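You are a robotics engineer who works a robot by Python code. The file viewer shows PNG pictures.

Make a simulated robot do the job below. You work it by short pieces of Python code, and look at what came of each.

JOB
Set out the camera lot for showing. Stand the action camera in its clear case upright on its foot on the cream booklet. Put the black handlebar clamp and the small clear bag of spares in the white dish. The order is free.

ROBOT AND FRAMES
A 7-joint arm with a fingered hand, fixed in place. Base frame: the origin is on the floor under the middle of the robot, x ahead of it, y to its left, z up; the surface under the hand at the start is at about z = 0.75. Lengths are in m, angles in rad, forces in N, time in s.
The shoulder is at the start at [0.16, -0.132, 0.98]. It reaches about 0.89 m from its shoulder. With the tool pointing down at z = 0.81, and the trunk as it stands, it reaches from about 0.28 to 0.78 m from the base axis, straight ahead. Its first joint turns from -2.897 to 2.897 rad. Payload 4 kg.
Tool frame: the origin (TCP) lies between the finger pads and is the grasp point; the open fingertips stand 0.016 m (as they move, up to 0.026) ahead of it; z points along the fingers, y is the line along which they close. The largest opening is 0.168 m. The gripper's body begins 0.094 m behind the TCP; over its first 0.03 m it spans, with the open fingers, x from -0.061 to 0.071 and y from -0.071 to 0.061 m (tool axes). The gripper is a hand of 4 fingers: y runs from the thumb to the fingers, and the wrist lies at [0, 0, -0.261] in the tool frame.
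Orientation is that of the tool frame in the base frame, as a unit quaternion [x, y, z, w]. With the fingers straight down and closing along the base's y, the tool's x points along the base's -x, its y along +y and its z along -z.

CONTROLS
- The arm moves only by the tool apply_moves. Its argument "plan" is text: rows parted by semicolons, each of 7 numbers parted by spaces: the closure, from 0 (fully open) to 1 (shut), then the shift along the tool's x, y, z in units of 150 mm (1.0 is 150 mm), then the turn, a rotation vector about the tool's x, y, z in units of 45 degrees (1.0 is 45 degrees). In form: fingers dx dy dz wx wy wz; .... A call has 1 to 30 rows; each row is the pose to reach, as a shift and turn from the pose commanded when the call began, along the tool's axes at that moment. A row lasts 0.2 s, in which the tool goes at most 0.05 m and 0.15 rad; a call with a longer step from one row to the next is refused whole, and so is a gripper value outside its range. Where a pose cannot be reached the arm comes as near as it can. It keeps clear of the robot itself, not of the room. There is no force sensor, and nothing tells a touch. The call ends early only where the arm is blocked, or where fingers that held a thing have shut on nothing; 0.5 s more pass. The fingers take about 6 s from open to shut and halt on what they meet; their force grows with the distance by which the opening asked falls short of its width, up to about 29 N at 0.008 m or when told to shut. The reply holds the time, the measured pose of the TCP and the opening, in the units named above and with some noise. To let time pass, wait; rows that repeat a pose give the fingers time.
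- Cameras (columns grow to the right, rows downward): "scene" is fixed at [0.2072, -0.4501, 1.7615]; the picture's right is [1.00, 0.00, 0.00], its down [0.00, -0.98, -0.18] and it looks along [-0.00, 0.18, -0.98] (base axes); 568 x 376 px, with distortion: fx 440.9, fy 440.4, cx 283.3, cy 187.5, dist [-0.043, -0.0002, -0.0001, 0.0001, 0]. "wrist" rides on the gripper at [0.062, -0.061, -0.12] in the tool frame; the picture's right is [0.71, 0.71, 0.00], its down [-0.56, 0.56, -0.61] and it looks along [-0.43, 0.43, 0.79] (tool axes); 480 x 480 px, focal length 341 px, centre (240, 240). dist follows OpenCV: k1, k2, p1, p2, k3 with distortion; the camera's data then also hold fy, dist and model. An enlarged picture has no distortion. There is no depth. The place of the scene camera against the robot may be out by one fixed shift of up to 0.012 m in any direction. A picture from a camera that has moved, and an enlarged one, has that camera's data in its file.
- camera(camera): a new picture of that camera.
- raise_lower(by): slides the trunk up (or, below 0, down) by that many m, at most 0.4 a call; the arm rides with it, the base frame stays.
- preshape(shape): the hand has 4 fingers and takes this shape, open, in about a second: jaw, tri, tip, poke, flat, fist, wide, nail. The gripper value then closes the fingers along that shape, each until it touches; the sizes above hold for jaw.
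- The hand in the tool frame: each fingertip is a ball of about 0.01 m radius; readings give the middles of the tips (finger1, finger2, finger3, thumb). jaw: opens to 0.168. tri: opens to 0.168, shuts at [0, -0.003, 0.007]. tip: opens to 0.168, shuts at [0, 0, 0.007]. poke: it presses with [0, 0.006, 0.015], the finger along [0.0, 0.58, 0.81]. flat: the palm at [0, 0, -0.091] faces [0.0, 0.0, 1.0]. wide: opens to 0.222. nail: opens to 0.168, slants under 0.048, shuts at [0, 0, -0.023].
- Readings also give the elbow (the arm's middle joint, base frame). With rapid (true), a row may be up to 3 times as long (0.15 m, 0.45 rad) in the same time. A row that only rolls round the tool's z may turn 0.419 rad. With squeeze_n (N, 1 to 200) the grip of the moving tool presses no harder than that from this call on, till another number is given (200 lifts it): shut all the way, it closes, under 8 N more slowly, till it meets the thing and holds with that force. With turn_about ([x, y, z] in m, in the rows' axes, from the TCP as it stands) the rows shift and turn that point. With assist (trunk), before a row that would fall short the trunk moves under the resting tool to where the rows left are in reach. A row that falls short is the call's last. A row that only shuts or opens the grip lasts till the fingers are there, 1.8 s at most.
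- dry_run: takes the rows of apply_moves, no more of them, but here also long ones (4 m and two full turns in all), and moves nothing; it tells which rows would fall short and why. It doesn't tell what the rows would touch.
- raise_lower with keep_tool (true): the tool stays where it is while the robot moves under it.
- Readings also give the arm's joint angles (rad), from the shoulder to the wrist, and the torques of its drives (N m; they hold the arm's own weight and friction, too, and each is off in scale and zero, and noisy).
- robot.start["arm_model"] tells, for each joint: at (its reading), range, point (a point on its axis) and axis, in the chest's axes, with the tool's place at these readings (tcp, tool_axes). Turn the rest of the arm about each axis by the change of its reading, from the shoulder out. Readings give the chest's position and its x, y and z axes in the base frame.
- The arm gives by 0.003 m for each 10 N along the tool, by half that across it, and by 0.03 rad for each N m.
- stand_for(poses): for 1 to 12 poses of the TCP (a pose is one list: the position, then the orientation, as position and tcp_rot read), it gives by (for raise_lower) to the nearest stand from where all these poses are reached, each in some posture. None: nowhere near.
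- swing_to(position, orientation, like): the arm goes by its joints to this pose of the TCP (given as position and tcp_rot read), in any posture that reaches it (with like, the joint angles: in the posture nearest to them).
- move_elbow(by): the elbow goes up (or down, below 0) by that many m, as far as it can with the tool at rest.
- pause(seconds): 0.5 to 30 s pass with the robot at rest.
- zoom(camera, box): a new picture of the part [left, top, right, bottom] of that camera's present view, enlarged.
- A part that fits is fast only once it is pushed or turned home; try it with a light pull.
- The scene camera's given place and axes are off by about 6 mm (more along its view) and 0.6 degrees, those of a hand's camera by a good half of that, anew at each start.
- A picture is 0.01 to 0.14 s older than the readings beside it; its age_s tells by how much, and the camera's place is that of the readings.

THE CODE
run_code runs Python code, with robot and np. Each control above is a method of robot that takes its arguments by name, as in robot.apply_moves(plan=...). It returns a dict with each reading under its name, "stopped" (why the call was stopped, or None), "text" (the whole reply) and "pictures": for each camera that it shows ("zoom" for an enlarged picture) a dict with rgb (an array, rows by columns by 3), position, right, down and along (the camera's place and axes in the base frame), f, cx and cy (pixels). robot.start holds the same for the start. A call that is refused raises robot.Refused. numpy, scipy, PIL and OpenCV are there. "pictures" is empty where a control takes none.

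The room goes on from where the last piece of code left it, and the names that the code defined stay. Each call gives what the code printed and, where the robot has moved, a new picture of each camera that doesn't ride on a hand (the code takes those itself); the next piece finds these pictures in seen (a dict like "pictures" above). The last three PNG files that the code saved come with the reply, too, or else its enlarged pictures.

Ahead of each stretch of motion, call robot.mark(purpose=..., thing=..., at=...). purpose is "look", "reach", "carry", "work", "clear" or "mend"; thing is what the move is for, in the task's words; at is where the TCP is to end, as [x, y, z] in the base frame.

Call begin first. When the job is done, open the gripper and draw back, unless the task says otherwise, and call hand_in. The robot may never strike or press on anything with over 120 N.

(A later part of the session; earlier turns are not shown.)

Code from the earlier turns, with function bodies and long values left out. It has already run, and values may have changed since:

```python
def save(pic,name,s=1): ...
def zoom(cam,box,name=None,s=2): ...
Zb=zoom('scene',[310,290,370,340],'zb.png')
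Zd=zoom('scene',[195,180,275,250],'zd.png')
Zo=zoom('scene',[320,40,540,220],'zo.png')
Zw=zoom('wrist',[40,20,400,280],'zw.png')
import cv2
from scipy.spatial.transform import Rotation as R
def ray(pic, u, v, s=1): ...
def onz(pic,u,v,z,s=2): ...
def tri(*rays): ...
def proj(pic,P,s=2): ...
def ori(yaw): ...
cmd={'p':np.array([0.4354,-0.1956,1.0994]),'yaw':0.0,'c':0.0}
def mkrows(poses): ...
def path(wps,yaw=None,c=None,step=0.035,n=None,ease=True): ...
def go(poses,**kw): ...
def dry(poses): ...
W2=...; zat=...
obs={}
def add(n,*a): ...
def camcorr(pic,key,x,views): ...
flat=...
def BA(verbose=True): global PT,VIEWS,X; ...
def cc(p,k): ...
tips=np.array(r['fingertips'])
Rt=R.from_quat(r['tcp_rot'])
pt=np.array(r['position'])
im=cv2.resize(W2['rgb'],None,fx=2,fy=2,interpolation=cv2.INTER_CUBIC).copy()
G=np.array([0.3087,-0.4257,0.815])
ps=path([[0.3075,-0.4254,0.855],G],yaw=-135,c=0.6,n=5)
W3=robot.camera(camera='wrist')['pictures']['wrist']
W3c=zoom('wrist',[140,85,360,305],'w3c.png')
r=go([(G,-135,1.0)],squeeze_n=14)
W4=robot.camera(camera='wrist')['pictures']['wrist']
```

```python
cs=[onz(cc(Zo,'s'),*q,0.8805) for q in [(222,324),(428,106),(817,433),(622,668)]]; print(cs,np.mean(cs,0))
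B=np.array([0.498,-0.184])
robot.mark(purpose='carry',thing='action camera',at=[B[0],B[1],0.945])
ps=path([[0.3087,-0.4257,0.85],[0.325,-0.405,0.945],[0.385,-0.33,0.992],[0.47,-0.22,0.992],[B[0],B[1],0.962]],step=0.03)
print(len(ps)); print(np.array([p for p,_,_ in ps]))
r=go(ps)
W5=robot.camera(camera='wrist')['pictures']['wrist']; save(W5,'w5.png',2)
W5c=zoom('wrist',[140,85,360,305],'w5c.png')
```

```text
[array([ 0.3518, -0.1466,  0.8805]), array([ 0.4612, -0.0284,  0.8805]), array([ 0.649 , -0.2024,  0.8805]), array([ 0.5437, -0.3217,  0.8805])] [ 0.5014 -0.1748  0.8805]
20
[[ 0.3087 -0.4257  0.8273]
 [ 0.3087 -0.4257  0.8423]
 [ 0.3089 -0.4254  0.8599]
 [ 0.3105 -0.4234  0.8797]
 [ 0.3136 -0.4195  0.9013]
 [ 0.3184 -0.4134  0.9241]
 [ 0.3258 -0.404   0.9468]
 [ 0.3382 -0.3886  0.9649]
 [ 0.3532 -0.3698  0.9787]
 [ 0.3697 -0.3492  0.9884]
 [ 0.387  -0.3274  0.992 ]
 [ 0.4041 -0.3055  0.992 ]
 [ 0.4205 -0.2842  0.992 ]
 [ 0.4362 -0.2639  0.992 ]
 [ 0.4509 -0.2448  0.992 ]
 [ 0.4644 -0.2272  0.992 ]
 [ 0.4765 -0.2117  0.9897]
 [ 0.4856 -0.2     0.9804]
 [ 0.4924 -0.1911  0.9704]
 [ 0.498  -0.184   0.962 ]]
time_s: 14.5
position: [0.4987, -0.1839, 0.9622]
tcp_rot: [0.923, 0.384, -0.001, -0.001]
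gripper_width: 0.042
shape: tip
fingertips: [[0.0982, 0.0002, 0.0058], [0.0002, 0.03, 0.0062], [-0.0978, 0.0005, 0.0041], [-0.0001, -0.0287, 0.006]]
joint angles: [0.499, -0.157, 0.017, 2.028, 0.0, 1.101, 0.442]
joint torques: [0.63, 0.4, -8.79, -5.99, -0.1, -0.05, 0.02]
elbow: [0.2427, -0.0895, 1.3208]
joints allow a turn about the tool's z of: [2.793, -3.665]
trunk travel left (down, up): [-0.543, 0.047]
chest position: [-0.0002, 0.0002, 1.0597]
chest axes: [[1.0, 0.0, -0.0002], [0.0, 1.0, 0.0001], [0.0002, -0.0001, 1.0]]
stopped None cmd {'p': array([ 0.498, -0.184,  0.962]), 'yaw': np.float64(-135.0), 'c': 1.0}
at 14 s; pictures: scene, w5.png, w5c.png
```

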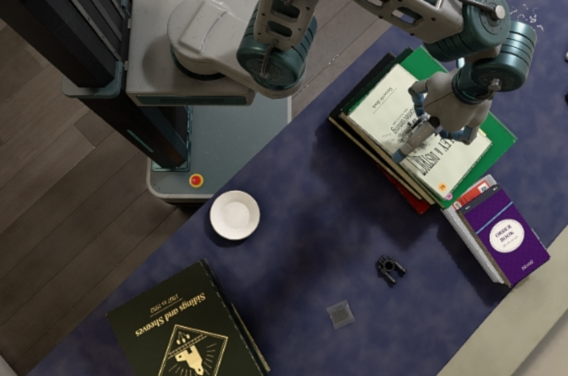

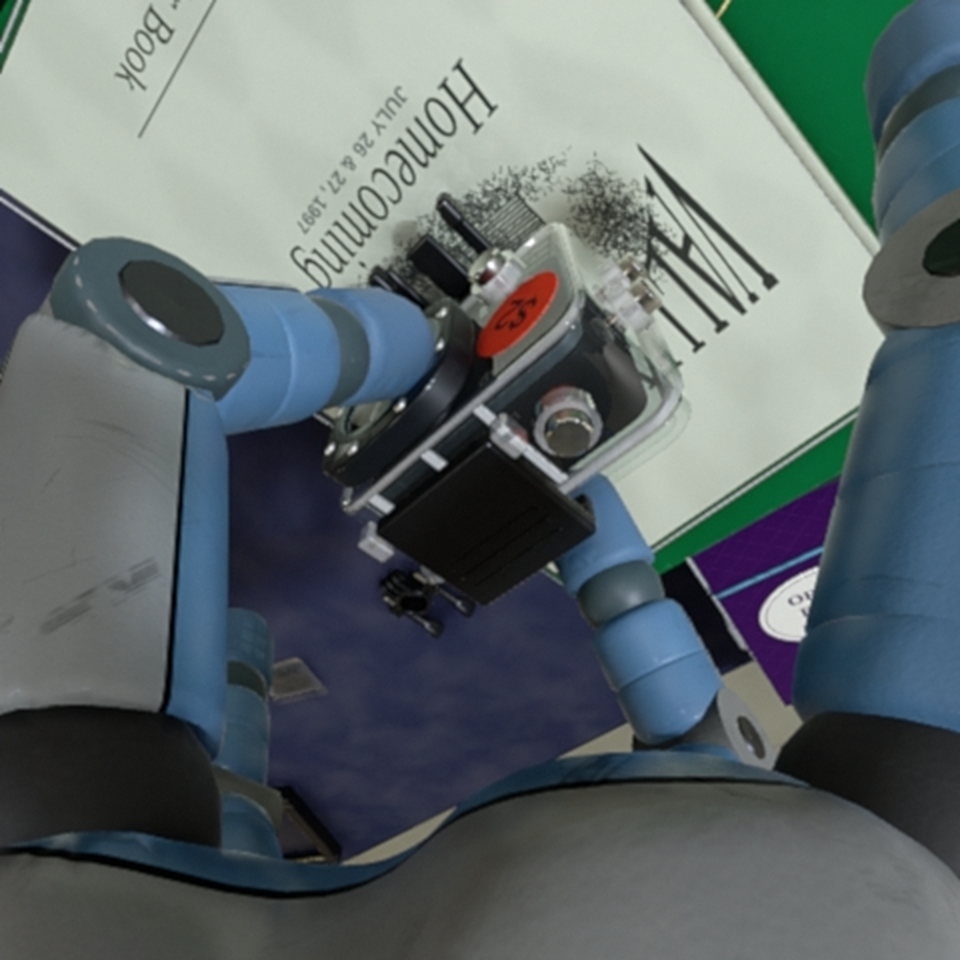

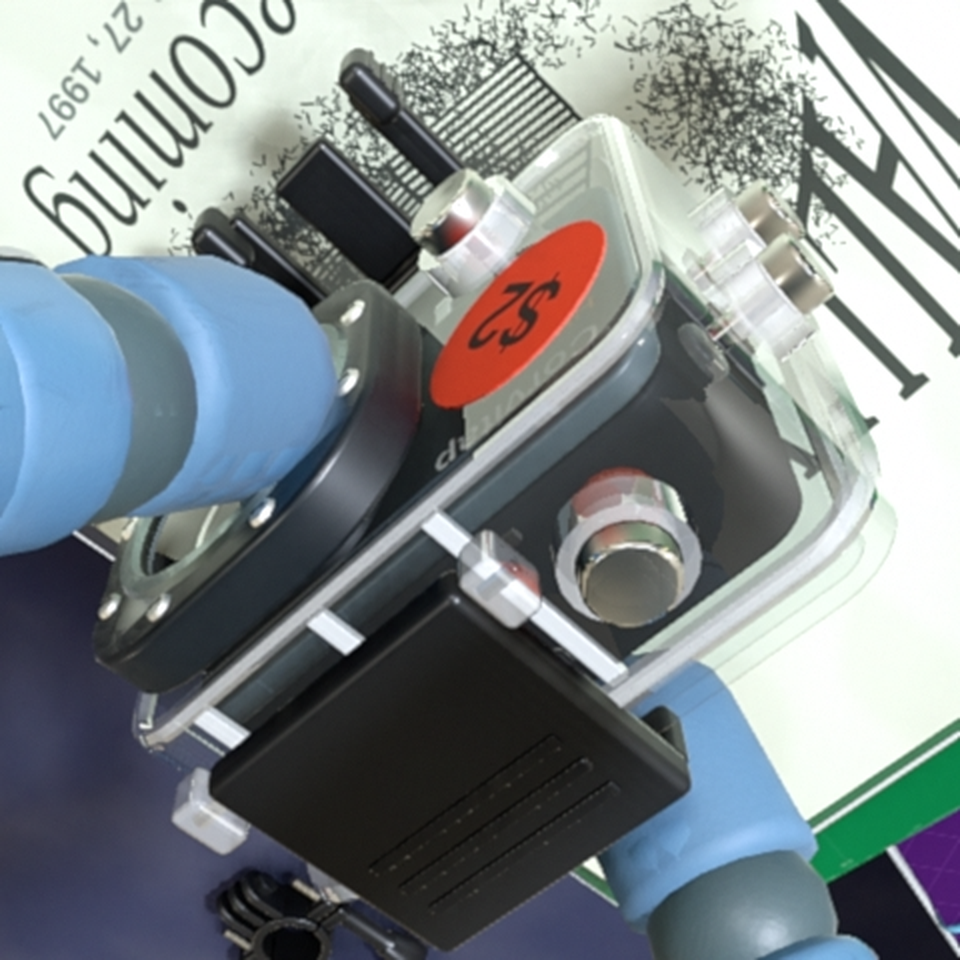

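```python
add('V',('w5',W5,(637,142)))
add('line end',('w5',W5,(138,138)))
add('Vtop',('s',Zo,(694,388)),('w0',Zw,(313,526)),('w5',W5,(778,281)))
add('barn',('w0',Zw,(478,441)),('w5',W5c,(522,56)))
flat[0]+=['Vtop']
for n,uv in [('topbtn',(619,573)),('latch FL',(202,779)),('latch BR',(683,778)),('latch BL',(437,944)),('foot mid L',(275,184)),('foot mid R',(323,136)),('scr1',(104,598)),('scr2',(151,598)),('scr3',(254,505)),('scr4',(340,374)),('scr5',(347,305)),('tab2',(327,621)),('tab1',(214,718))]:
    add(n,('w3',W3c,uv))
add('bag1',('w3',W3,(500,609))); add('bag4',('w3',W3,(542,680)))
BA()
```

```text
cost 40.908751515374945 304
[[ 0.006   0.0006  0.0119 -0.0044  0.0069  0.0009]
 [-0.0012  0.0032  0.0014  0.0003 -0.0015 -0.0012]
 [-0.0001  0.0001  0.     -0.0003 -0.0001 -0.0004]
 [ 0.0001 -0.0004  0.0005  0.0006  0.0002  0.0002]
 [ 0.0005  0.0006 -0.0006 -0.0002  0.0002  0.0003]
 [-0.0007 -0.0001  0.0004 -0.0002 -0.0004 -0.0005]
 [ 0.      0.     -0.0002  0.0002 -0.0002  0.0001]]
sticker [ 0.5386 -0.2961  0.8814] [0.0009 0.0007 0.0029] 0.5
T [ 0.4546 -0.2271  0.8814] [0.0007 0.0007 0.0029] 1.2
T top [ 0.503  -0.2735  0.8816] [0.0008 0.0007 0.0029] 1.4
line end [ 0.4046 -0.1419  0.8814] [0.0007 0.0007 0.0029] 1.7
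line end2 [ 0.4569 -0.0842  0.8815] [0.001  0.0011 0.0029] 1.0
V [ 0.5391 -0.1429  0.8814] [0.0008 0.0008 0.0029] 0.9
green corner [ 0.7082 -0.1929  0.8742] [0.0034 0.0016 0.0052] 0.0
topbtn [ 0.3223 -0.4104  0.833 ] [0.0005 0.0006 0.0029] 1.4
latch FL [ 0.2852 -0.4354  0.8305] [0.0006 0.0006 0.0029] 1.4
latch FR [ 0.3079 -0.4129  0.8301] [0.0005 0.0006 0.0029] 3.1
latch BR [ 0.3302 -0.4349  0.8306] [0.0006 0.0006 0.0029] 3.9
latch BL [ 0.3072 -0.4578  0.8307] [0.0006 0.0006 0.0029] 1.6
sidebtn [ 0.3391 -0.3937  0.8096] [0.0006 0.0006 0.0031] 2.9
frontbtn [ 0.3077 -0.3955  0.7899] [0.0006 0.0006 0.0032] 0.9
foot mid L [ 0.2872 -0.4061  0.755 ] [0.0006 0.0006 0.0032] 1.9
foot mid R [ 0.2931 -0.401   0.7528] [0.0006 0.0006 0.0032] 1.5
prongL [ 0.2804 -0.413   0.7557] [0.0006 0.0007 0.0032] 0.6
prongR [ 0.2992 -0.3939  0.7579] [0.0006 0.0006 0.0033] 2.1
tab1 [ 0.2849 -0.4344  0.8226] [0.0006 0.0006 0.0029] 4.7
tab2 [ 0.2966 -0.4226  0.8228] [0.0006 0.0006 0.0029] 4.2
tab3 [ 0.307  -0.4119  0.823 ] [0.0005 0.0006 0.0029] 2.2
scr1 [ 0.2729 -0.4293  0.8095] [0.0006 0.0006 0.0029] 0.4
scr2 [ 0.2804 -0.422   0.8201] [0.0006 0.0006 0.0029] 0.7
scr3 [ 0.2909 -0.4117  0.8202] [0.0005 0.0006 0.0029] 0.6
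scr4 [ 0.2982 -0.4041  0.8096] [0.0005 0.0006 0.003 ] 1.6
scr5 [ 0.2982 -0.404   0.7951] [0.0005 0.0006 0.0031] 1.4
scr6 [ 0.2729 -0.4294  0.7946] [0.0006 0.0007 0.0032] 0.0
scr7 [ 0.2908 -0.4111  0.7845] [0.0006 0.0007 0.0033] 0.3
red [ 0.3139 -0.3981  0.8078] [0.0006 0.0006 0.0033] 0.3
ring [ 0.4529 -0.453   0.7671] [0.0008 0.0007 0.003 ] 2.1
gapL [ 0.4444 -0.4609  0.7682] [0.0009 0.0008 0.0031] 4.3
gapR [ 0.4606 -0.4455  0.7679] [0.0008 0.0007 0.003 ] 1.2
boltL [ 0.4306 -0.454   0.7602] [0.0008 0.0007 0.0031] 1.0
boltR [ 0.4536 -0.4311  0.7606] [0.0008 0.0007 0.0031] 1.2
bag1 [ 0.3144 -0.5446  0.7569] [0.0008 0.0009 0.003 ] 1.0
bag2 [ 0.3583 -0.5264  0.7573] [0.0008 0.0009 0.0031] 0.9
bag4 [ 0.3332 -0.5898  0.7567] [0.0009 0.0011 0.0031] 1.3
bag1i [ 0.3159 -0.5521  0.7555] [0.0008 0.001  0.0031] 0.4
bag2i [ 0.3626 -0.5329  0.7559] [0.0008 0.0009 0.0031] 0.2
bag4i [ 0.3288 -0.5835  0.7554] [0.0008 0.0011 0.0031] 0.9
Vtop [ 0.5872 -0.1809  0.8816] [0.0009 0.0009 0.0029] 0.9
barn [ 0.5081 -0.157   0.8801] [0.0007 0.0007 0.0032] 1.4
at 14 s; pictures: none, as the robot has not moved
```

```python
robot.mark(purpose='carry',thing='action camera',at=[B[0],B[1],0.9428])
r=go([([B[0],B[1],z],-135,1.0) for z in (0.955,0.949,0.945,0.9428)])
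W6=robot.camera(camera='wrist')['pictures']['wrist']
W6c=zoom('wrist',[140,85,360,305],'w6c.png')
Zs=zoom('scene',[380,90,470,170],'zs.png')
```

```text
time_s: 15.6
position: [0.4973, -0.1845, 0.9424]
tcp_rot: [0.923, 0.385, 0.0, -0.001]
gripper_width: 0.042
shape: tip
fingertips: [[0.0982, 0.0002, 0.0058], [0.0002, 0.03, 0.0062], [-0.0978, 0.0005, 0.0041], [-0.0001, -0.0287, 0.006]]
joint angles: [0.501, -0.155, 0.042, 2.07, -0.002, 1.03, 0.44]
joint torques: [0.47, 0.2, -8.87, -5.85, 0.0, -0.05, 0.0]
elbow: [0.2504, -0.0957, 1.3192]
joints allow a turn about the tool's z of: [2.793, -3.665]
trunk travel left (down, up): [-0.543, 0.047]
chest position: [-0.0003, 0.0003, 1.0597]
chest axes: [[1.0, 0.0, -0.0001], [0.0, 1.0, 0.0], [0.0001, 0.0, 1.0]]
stopped None cmd {'p': array([ 0.498 , -0.184 ,  0.9428]), 'yaw': -135, 'c': 1.0}
at 16 s; pictures: scene, w6c.png, zs.png
```

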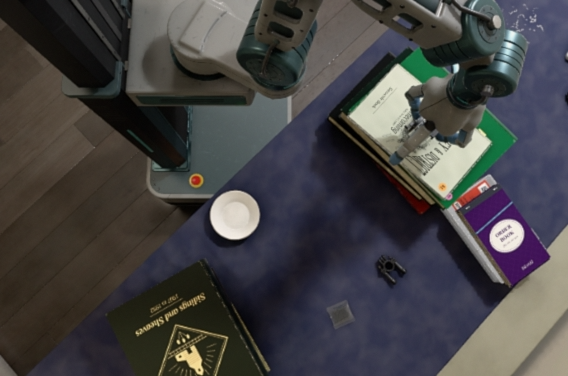

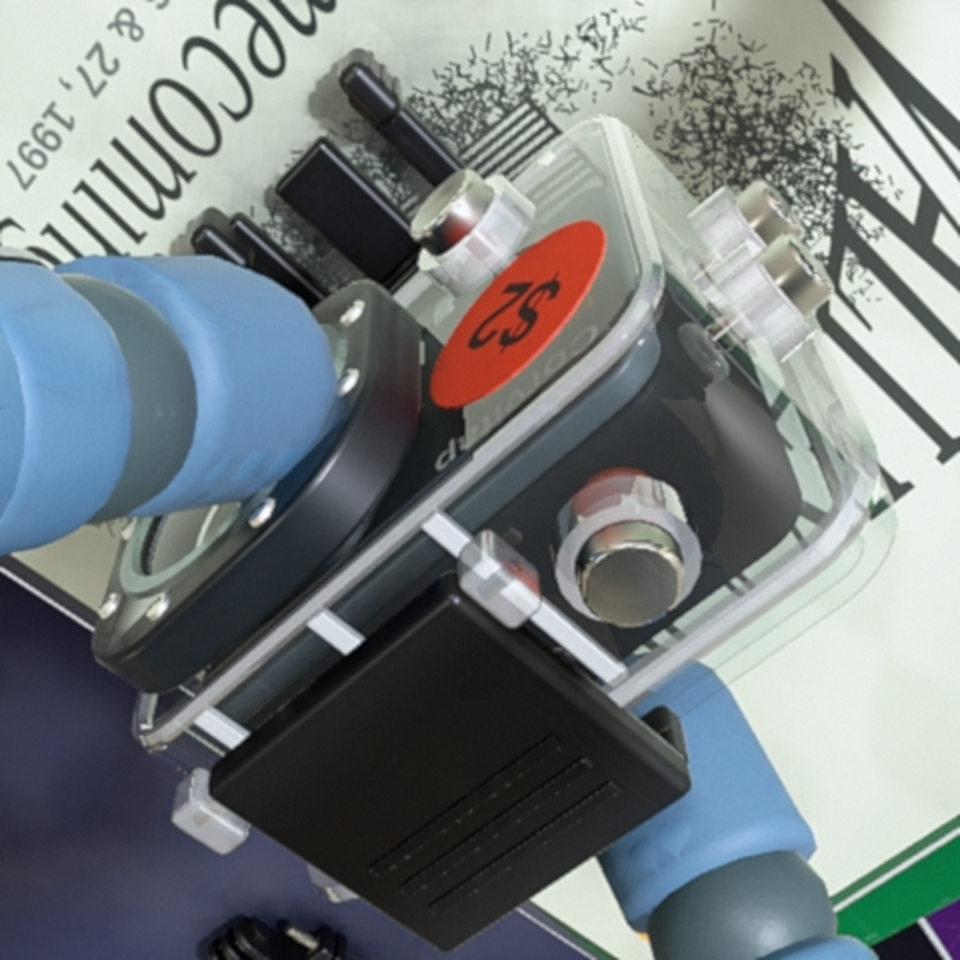

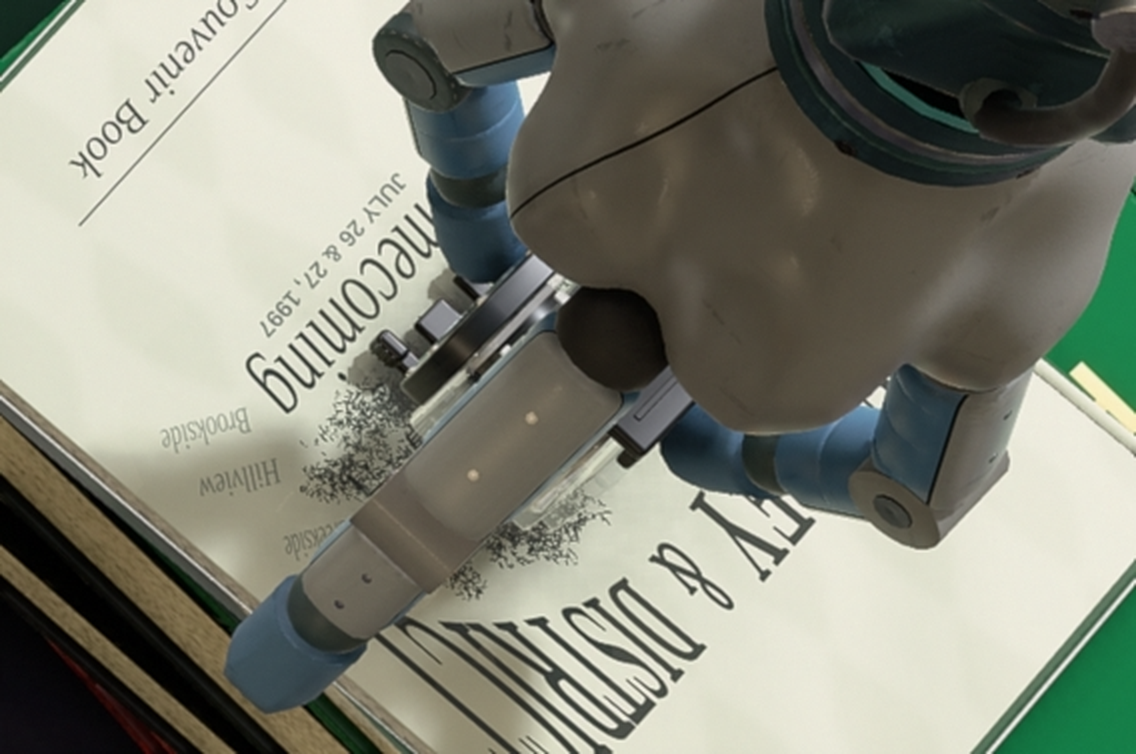

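```python
robot.mark(purpose='clear',thing='action camera',at=[B[0],B[1],1.01])
r=go([(cmd['p'],-135,0.58)])
W7c=zoom('wrist',[140,85,360,305],'w7c.png')
```

```text
time_s: 17.2
position: [0.4973, -0.1845, 0.9423]
tcp_rot: [0.923, 0.385, 0.0, -0.001]
gripper_width: 0.0702
shape: tip
fingertips: [[0.124, -0.0003, -0.013], [-0.0001, 0.0441, 0.0071], [-0.1227, 0.0006, -0.0121], [-0.0001, -0.0453, 0.0072]]
joint angles: [0.501, -0.155, 0.044, 2.07, -0.003, 1.03, 0.44]
joint torques: [0.33, 0.26, -8.04, -5.67, -0.01, 0.02, 0.01]
elbow: [0.2504, -0.0957, 1.3192]
joints allow a turn about the tool's z of: [2.793, -3.665]
trunk travel left (down, up): [-0.543, 0.047]
chest position: [-0.0004, 0.0003, 1.0597]
chest axes: [[1.0, 0.0, 0.0], [0.0, 1.0, 0.0], [0.0, 0.0, 1.0]]
stopped None cmd {'p': array([ 0.498 , -0.184 ,  0.9428]), 'yaw': -135, 'c': 0.58}
at 17 s; pictures: scene, w7c.png
```

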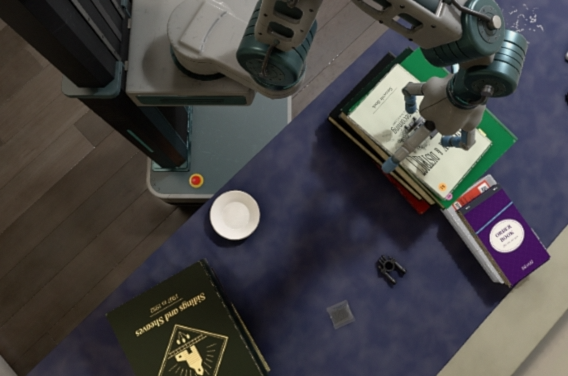

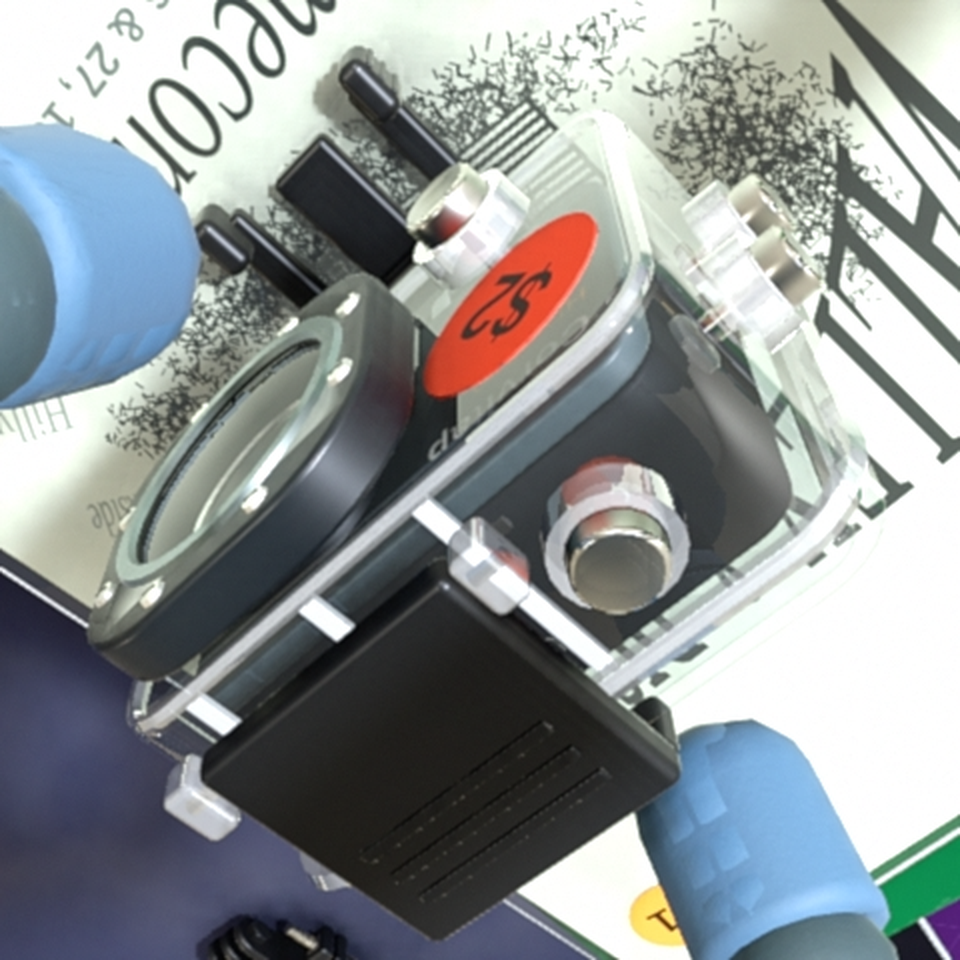

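```python
def reyaw(ps,i0,i1,y1):
    y0=cmd['yaw']; out=[]
    for i,(p,_,c) in enumerate(ps):
        u=np.clip((i-i0)/(i1-i0),0,1); s=0.5*u+0.5*(0.5-0.5*np.cos(np.pi*u))
        out.append((p,y0+s*(y1-y0),c))
    return out
BG=np.array([0.3458,-0.5581])
ps=path([[B[0],B[1],0.985],[0.485,-0.215,1.012],[0.43,-0.35,1.0],[0.372,-0.495,0.91],[BG[0],BG[1],0.80]],c=0.6,step=0.036)
i0=next(i for i,(p,_,_) in enumerate(ps) if p[2]>0.99)
ps=reyaw(ps,i0,len(ps)-2,-67.5)
print(np.array([np.r_[p,y,c] for p,y,c in ps]))
d=dry(ps)
if 'every row is in reach' in d['text']:
    robot.mark(purpose='reach',thing='small clear bag of spares',at=[BG[0],BG[1],0.767])
    r=go(ps)
    W8=robot.camera(camera='wrist')['pictures']['wrist']; save(W8,'w8.png',2)
    W8b=zat(W8,[BG[0],BG[1],0.755],85,'w8b.png')
    Zs=zoom('scene',[380,90,470,170],'zs.png')
```

```text
[[   0.498    -0.184     0.9582 -135.        0.581 ]
 [   0.498    -0.184     0.9769 -135.        0.582 ]
 [   0.4956   -0.1896    0.9971 -135.        0.583 ]
 [   0.4877   -0.2086    1.0107 -132.5664    0.584 ]
 [   0.4772   -0.234     1.0116 -129.4967    0.585 ]
 [   0.4658   -0.2617    1.0101 -125.8279    0.586 ]
 [   0.4538   -0.2913    1.0075 -121.6199    0.587 ]
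 [   0.4412   -0.3222    1.004  -116.9534    0.588 ]
 [   0.4284   -0.354     0.9993 -111.9265    0.589 ]
 [   0.4159   -0.3853    0.9896 -106.6515    0.59  ]
 [   0.4041   -0.4148    0.9748 -101.25      0.591 ]
 [   0.3932   -0.4422    0.9567  -95.8485    0.592 ]
 [   0.3832   -0.4672    0.9367  -90.5735    0.593 ]
 [   0.3742   -0.4895    0.9157  -85.5466    0.594 ]
 [   0.3664   -0.5087    0.8939  -80.8801    0.595 ]
 [   0.3601   -0.524     0.8718  -76.6721    0.596 ]
 [   0.3551   -0.5361    0.8506  -73.0033    0.597 ]
 [   0.3511   -0.5455    0.8312  -69.9336    0.598 ]
 [   0.3481   -0.5527    0.8142  -67.5       0.599 ]
 [   0.3458   -0.5581    0.8     -67.5       0.6   ]]
every row is in reach
fingertips at the last pose, as now bent (base frame): [[0.298, -0.443, 0.813], [0.386, -0.541, 0.792], [0.393, -0.672, 0.811], [0.304, -0.575, 0.792]]
time_s: 21.6
position: [0.3452, -0.5605, 0.8001]
tcp_rot: [0.554, 0.832, 0.001, -0.002]
gripper_width: 0.0677
shape: tip
fingertips: [[0.124, -0.0003, -0.013], [-0.0001, 0.0441, 0.0071], [-0.1231, -0.0001, -0.0117], [0.0007, -0.0436, 0.0066]]
joint angles: [1.206, -0.147, 0.829, 1.415, -0.002, 0.901, -1.454]
joint torques: [0.16, 0.25, -16.31, -5.03, 0.13, -0.07, 0.05]
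elbow: [0.2259, -0.3449, 1.212]
joints allow a turn about the tool's z of: [4.538, -1.571]
trunk travel left (down, up): [-0.543, 0.047]
chest position: [-0.0003, 0.0001, 1.0601]
chest axes: [[1.0, 0.0, -0.0001], [0.0, 1.0, 0.0002], [0.0001, -0.0002, 1.0]]
stopped None cmd {'p': array([ 0.3458, -0.5581,  0.8   ]), 'yaw': np.float64(-67.5), 'c': 0.6}
at 22 s; pictures: scene, w8.png, w8b.png, zs.png
```

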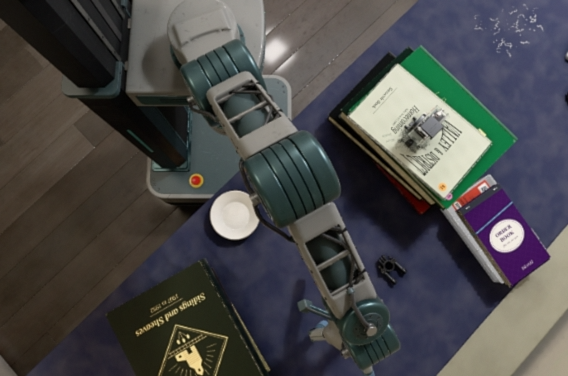

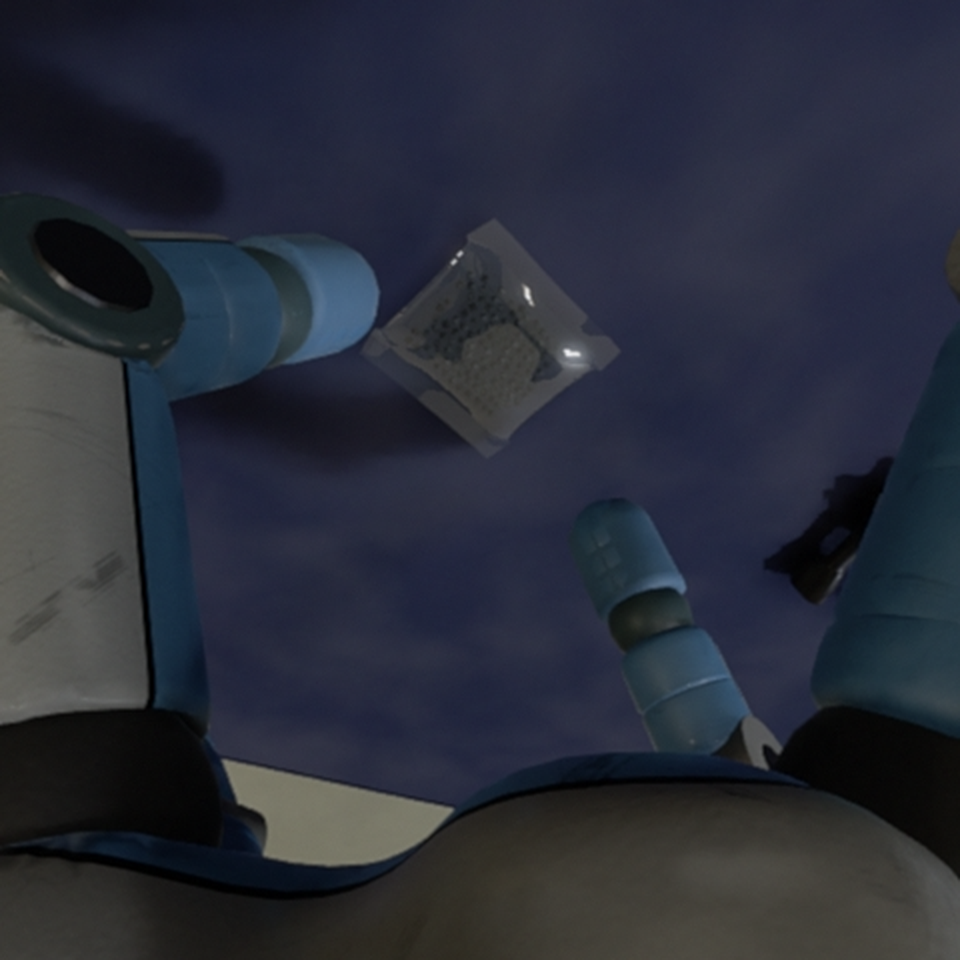

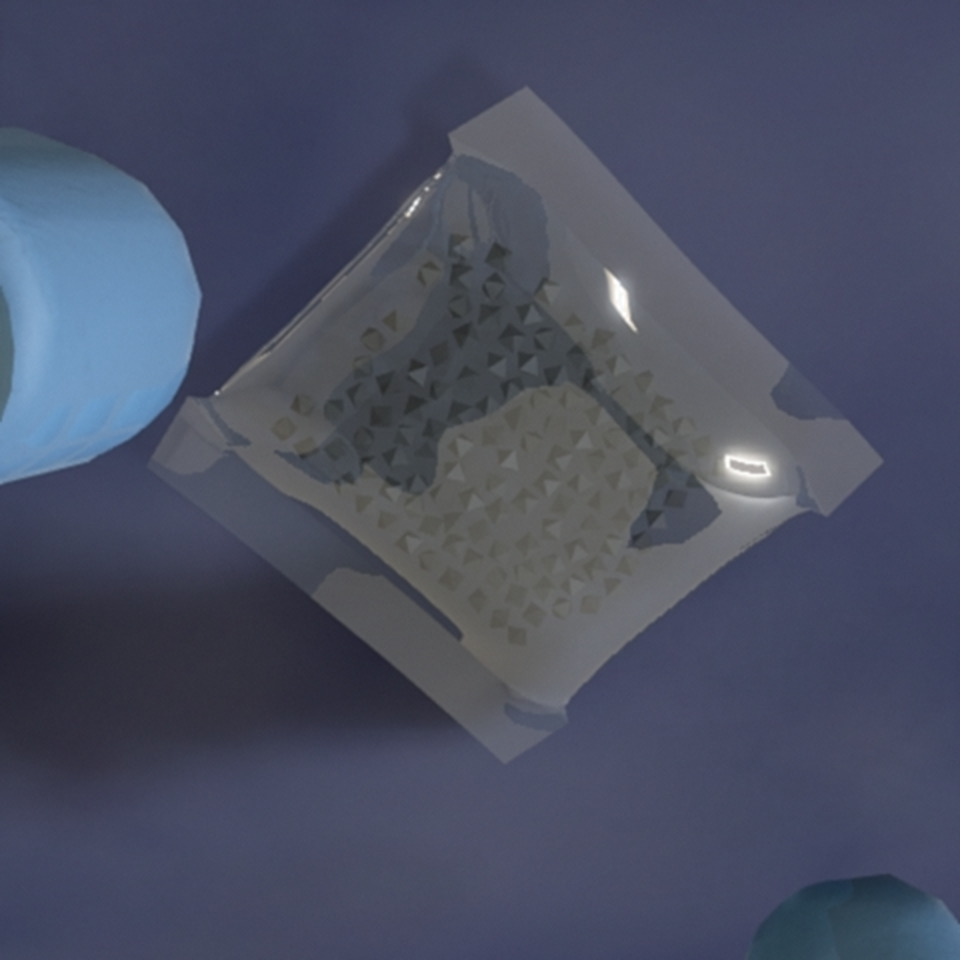

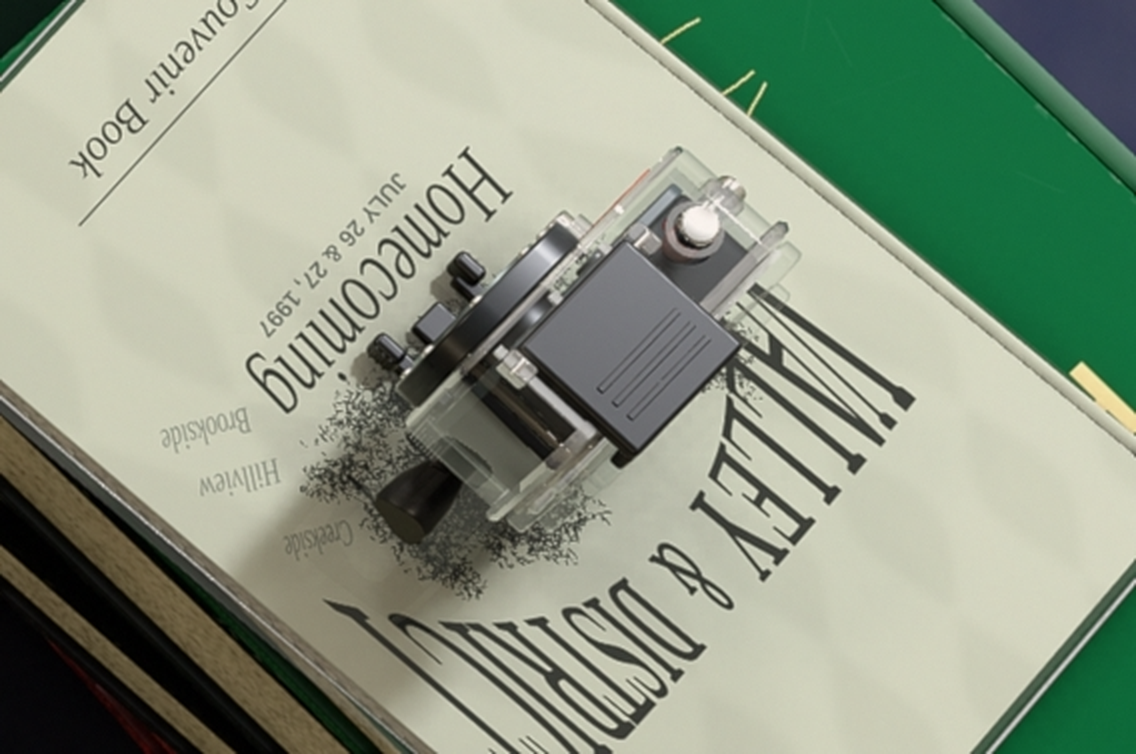

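```python
for n,uv in [('bag1',(527,86)),('bag2',(884,461)),('bag4',(147,464)),('bag1i',(448,134)),('bag2i',(828,516)),('bag4i',(188,397))]:
    add(n,('w8',W8b,uv))
add('bag3',('s',Zb,(794,461)),('w8',W8b,(505,764)))
BA(False)
for n in PT:
    if n.startswith('bag') or n in('ring','gapL','gapR','boltL','boltR','foot mid L','foot mid R'): print(n,PT[n])
Sd=cc(Zd,'s')
for z in (0.77,0.78,0.79): print(z,onz(Sd,567.5,376.5,z),onz(Sd,832,376,z)-onz(Sd,567.5,376.5,z))
print(onz(Sd,578,380,0.755))
```

```text
cost 43.509672673685074 326
[[ 0.0055  0.0022  0.0135 -0.0025  0.0077 -0.0002]
 [-0.0014  0.003   0.0012 -0.0005 -0.0005 -0.002 ]
 [-0.      0.0001  0.0001 -0.0004  0.0001 -0.0002]
 [ 0.0002 -0.0004  0.0007  0.0001  0.0005  0.0007]
 [ 0.0007  0.0006 -0.0008  0.0001  0.0006  0.0006]
 [-0.0005 -0.0001  0.0003 -0.0003 -0.0003 -0.0005]
 [-0.0001  0.0001 -0.0002  0.     -0.0005  0.    ]
 [-0.0003 -0.0002  0.      0.0003 -0.0005 -0.0008]]
foot mid L [ 0.2875 -0.4056  0.7562]
foot mid R [ 0.2934 -0.4005  0.7541]
ring [ 0.4527 -0.4522  0.7682]
gapL [ 0.4443 -0.4601  0.7693]
gapR [ 0.4604 -0.4448  0.769 ]
boltL [ 0.4305 -0.4532  0.7614]
boltR [ 0.4534 -0.4304  0.7617]
bag1 [ 0.3148 -0.5435  0.7582]
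bag2 [ 0.3585 -0.5254  0.7587]
bag4 [ 0.3335 -0.5887  0.7578]
bag1i [ 0.3163 -0.5511  0.7568]
bag2i [ 0.3628 -0.5317  0.7574]
bag4i [ 0.3292 -0.5824  0.7567]
bag3 [ 0.377  -0.5703  0.7591]
0.77 [ 0.112  -0.3411  0.77  ] [0.0549 0.0003 0.    ]
0.78 [ 0.113  -0.3422  0.78  ] [0.0543 0.0003 0.    ]
0.79 [ 0.1141 -0.3433  0.79  ] [0.0538 0.0003 0.    ]
[ 0.1127 -0.3401  0.755 ]
at 22 s; pictures: none, as the robot has not moved
```

```python
BG=np.array([0.346,-0.5565])
robot.mark(purpose='reach',thing='small clear bag of spares',at=[BG[0],BG[1],0.767])
r=go([([BG[0],BG[1],z],-67.5,0.62) for z in (0.788,0.777,0.770,0.767)],squeeze_n=7)
W9=robot.camera(camera='wrist')['pictures']['wrist']; save(W9,'w9.png',2)
W9b=zoom('wrist',[130,95,350,315],'w9b.png')
```

```text
time_s: 22.9
position: [0.3469, -0.5566, 0.7668]
tcp_rot: [0.555, 0.832, 0.0, -0.001]
gripper_width: 0.0647
shape: tip
fingertips: [[0.1239, -0.0008, -0.0114], [-0.0004, 0.0405, 0.0057], [-0.1238, -0.0005, -0.013], [-0.0006, -0.0405, 0.0057]]
joint angles: [1.201, -0.145, 0.892, 1.426, 0.002, 0.824, -1.45]
joint torques: [0.65, 0.4, -14.68, -3.88, 0.01, 0.11, 0.03]
elbow: [0.2335, -0.3518, 1.1963]
joints allow a turn about the tool's z of: [4.538, -1.571]
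trunk travel left (down, up): [-0.543, 0.047]
chest position: [-0.0005, 0.0003, 1.0601]
chest axes: [[1.0, 0.0, 0.0001], [0.0, 1.0, 0.0], [-0.0001, 0.0, 1.0]]
stopped None cmd {'p': array([ 0.346 , -0.5565,  0.767 ]), 'yaw': -67.5, 'c': 0.62}
at 23 s; pictures: scene, w9.png, w9b.png
```

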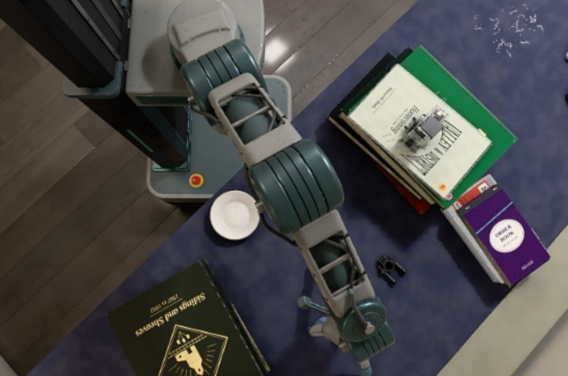

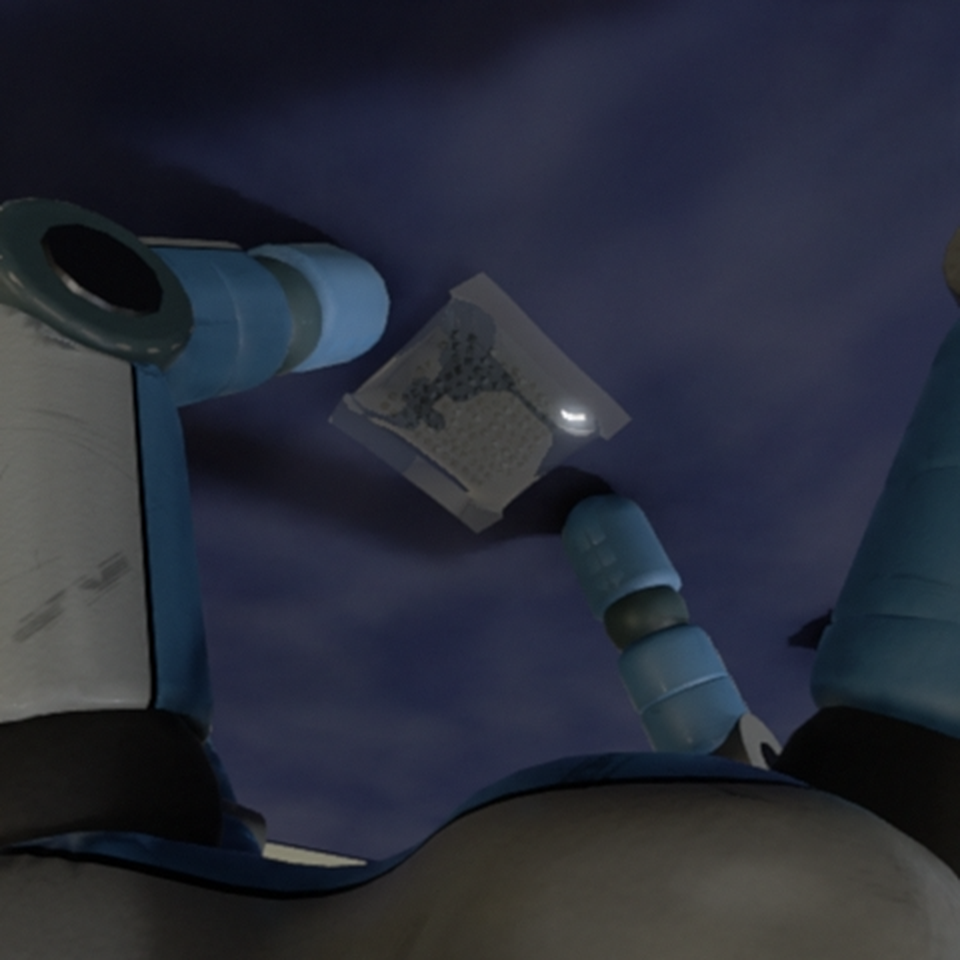

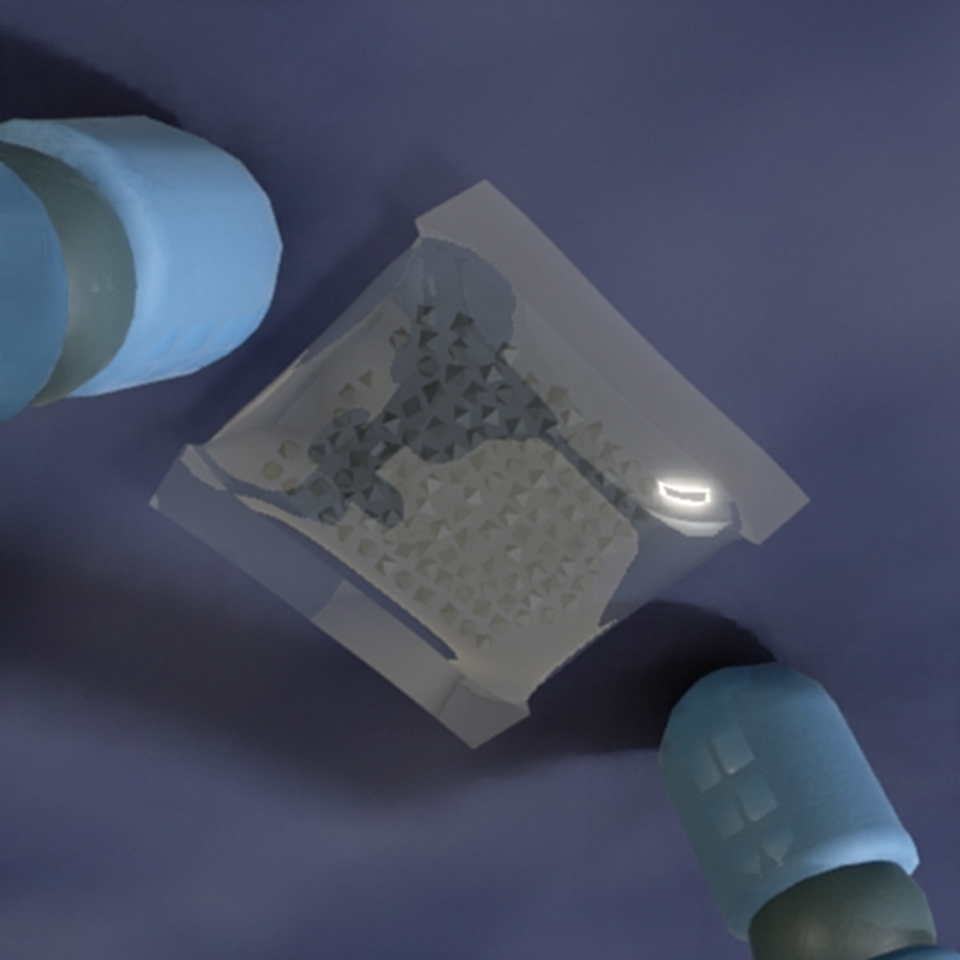

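```python
r=go([(cmd['p'],-67.5,1.0)],squeeze_n=8)
W10b=zoom('wrist',[130,95,350,315],'w10b.png')
```

```text
time_s: 26.7
position: [0.346, -0.556, 0.7686]
tcp_rot: [0.556, 0.831, 0.0, 0.0]
gripper_width: 0.0021
shape: tip
fingertips: [[0.1123, 0.0005, -0.003], [0.0005, 0.0095, 0.0075], [-0.1128, -0.0006, -0.0029], [0.0008, -0.0115, 0.0063]]
joint angles: [1.201, -0.145, 0.89, 1.428, 0.0, 0.826, -1.45]
joint torques: [0.38, 0.17, -13.28, -3.71, -0.02, -0.01, 0.02]
elbow: [0.2324, -0.3513, 1.1957]
joints allow a turn about the tool's z of: [4.538, -1.571]
trunk travel left (down, up): [-0.543, 0.047]
chest position: [-0.0006, 0.0005, 1.06]
chest axes: [[1.0, 0.0, 0.0002], [0.0, 1.0, -0.0002], [-0.0002, 0.0002, 1.0]]
stopped None cmd {'p': array([ 0.346 , -0.5565,  0.767 ]), 'yaw': -67.5, 'c': 1.0}
at 27 s; pictures: scene, w10b.png
```

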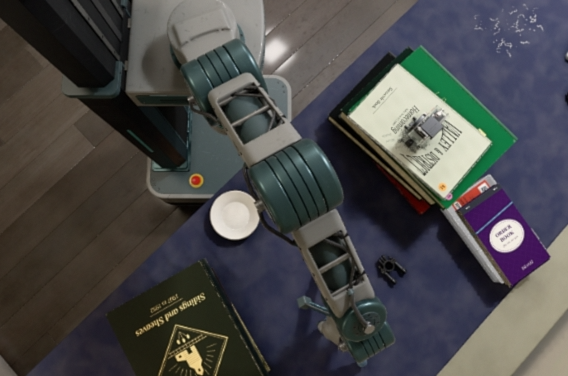

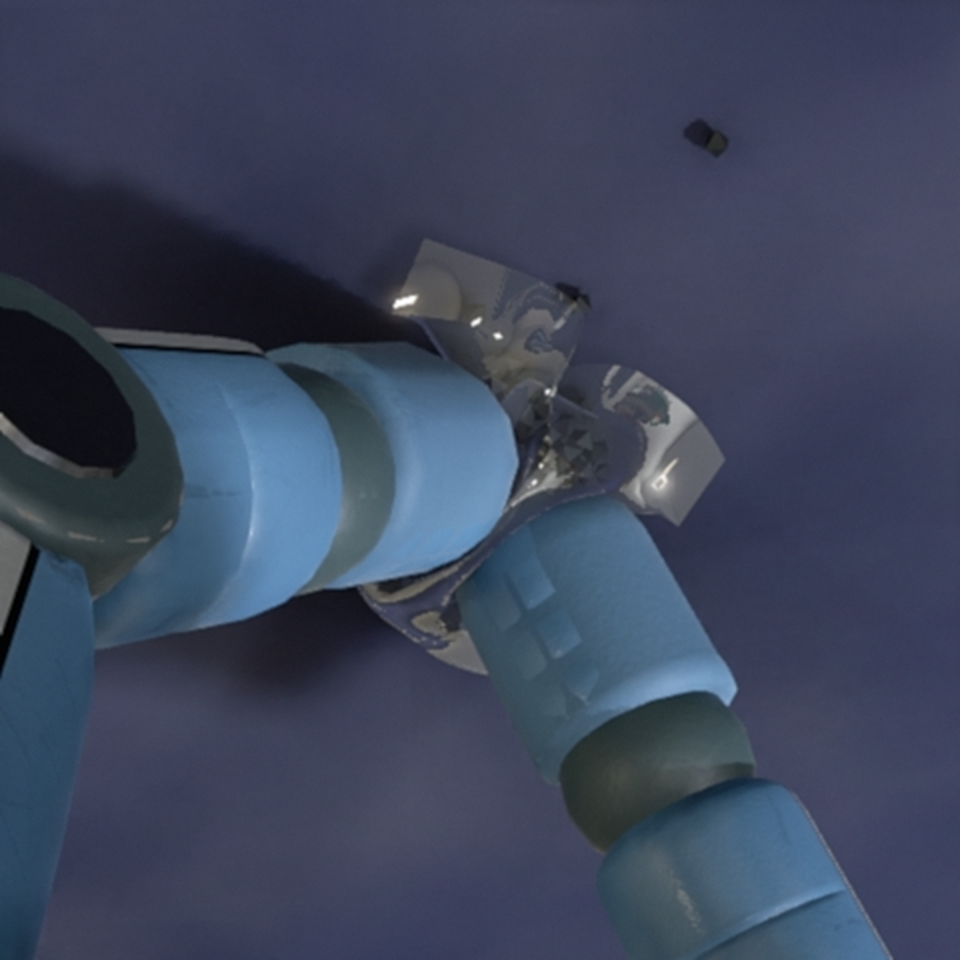

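```python
W10=robot.camera(camera='wrist')['pictures']['wrist']; save(W10,'w10.png',2)
a=zoom('wrist',[215,110,315,210],'a.png')
b=zoom('wrist',[205,160,305,260],'b.png')
```

```text
at 31 s; pictures: w10.png, a.png, b.png
```

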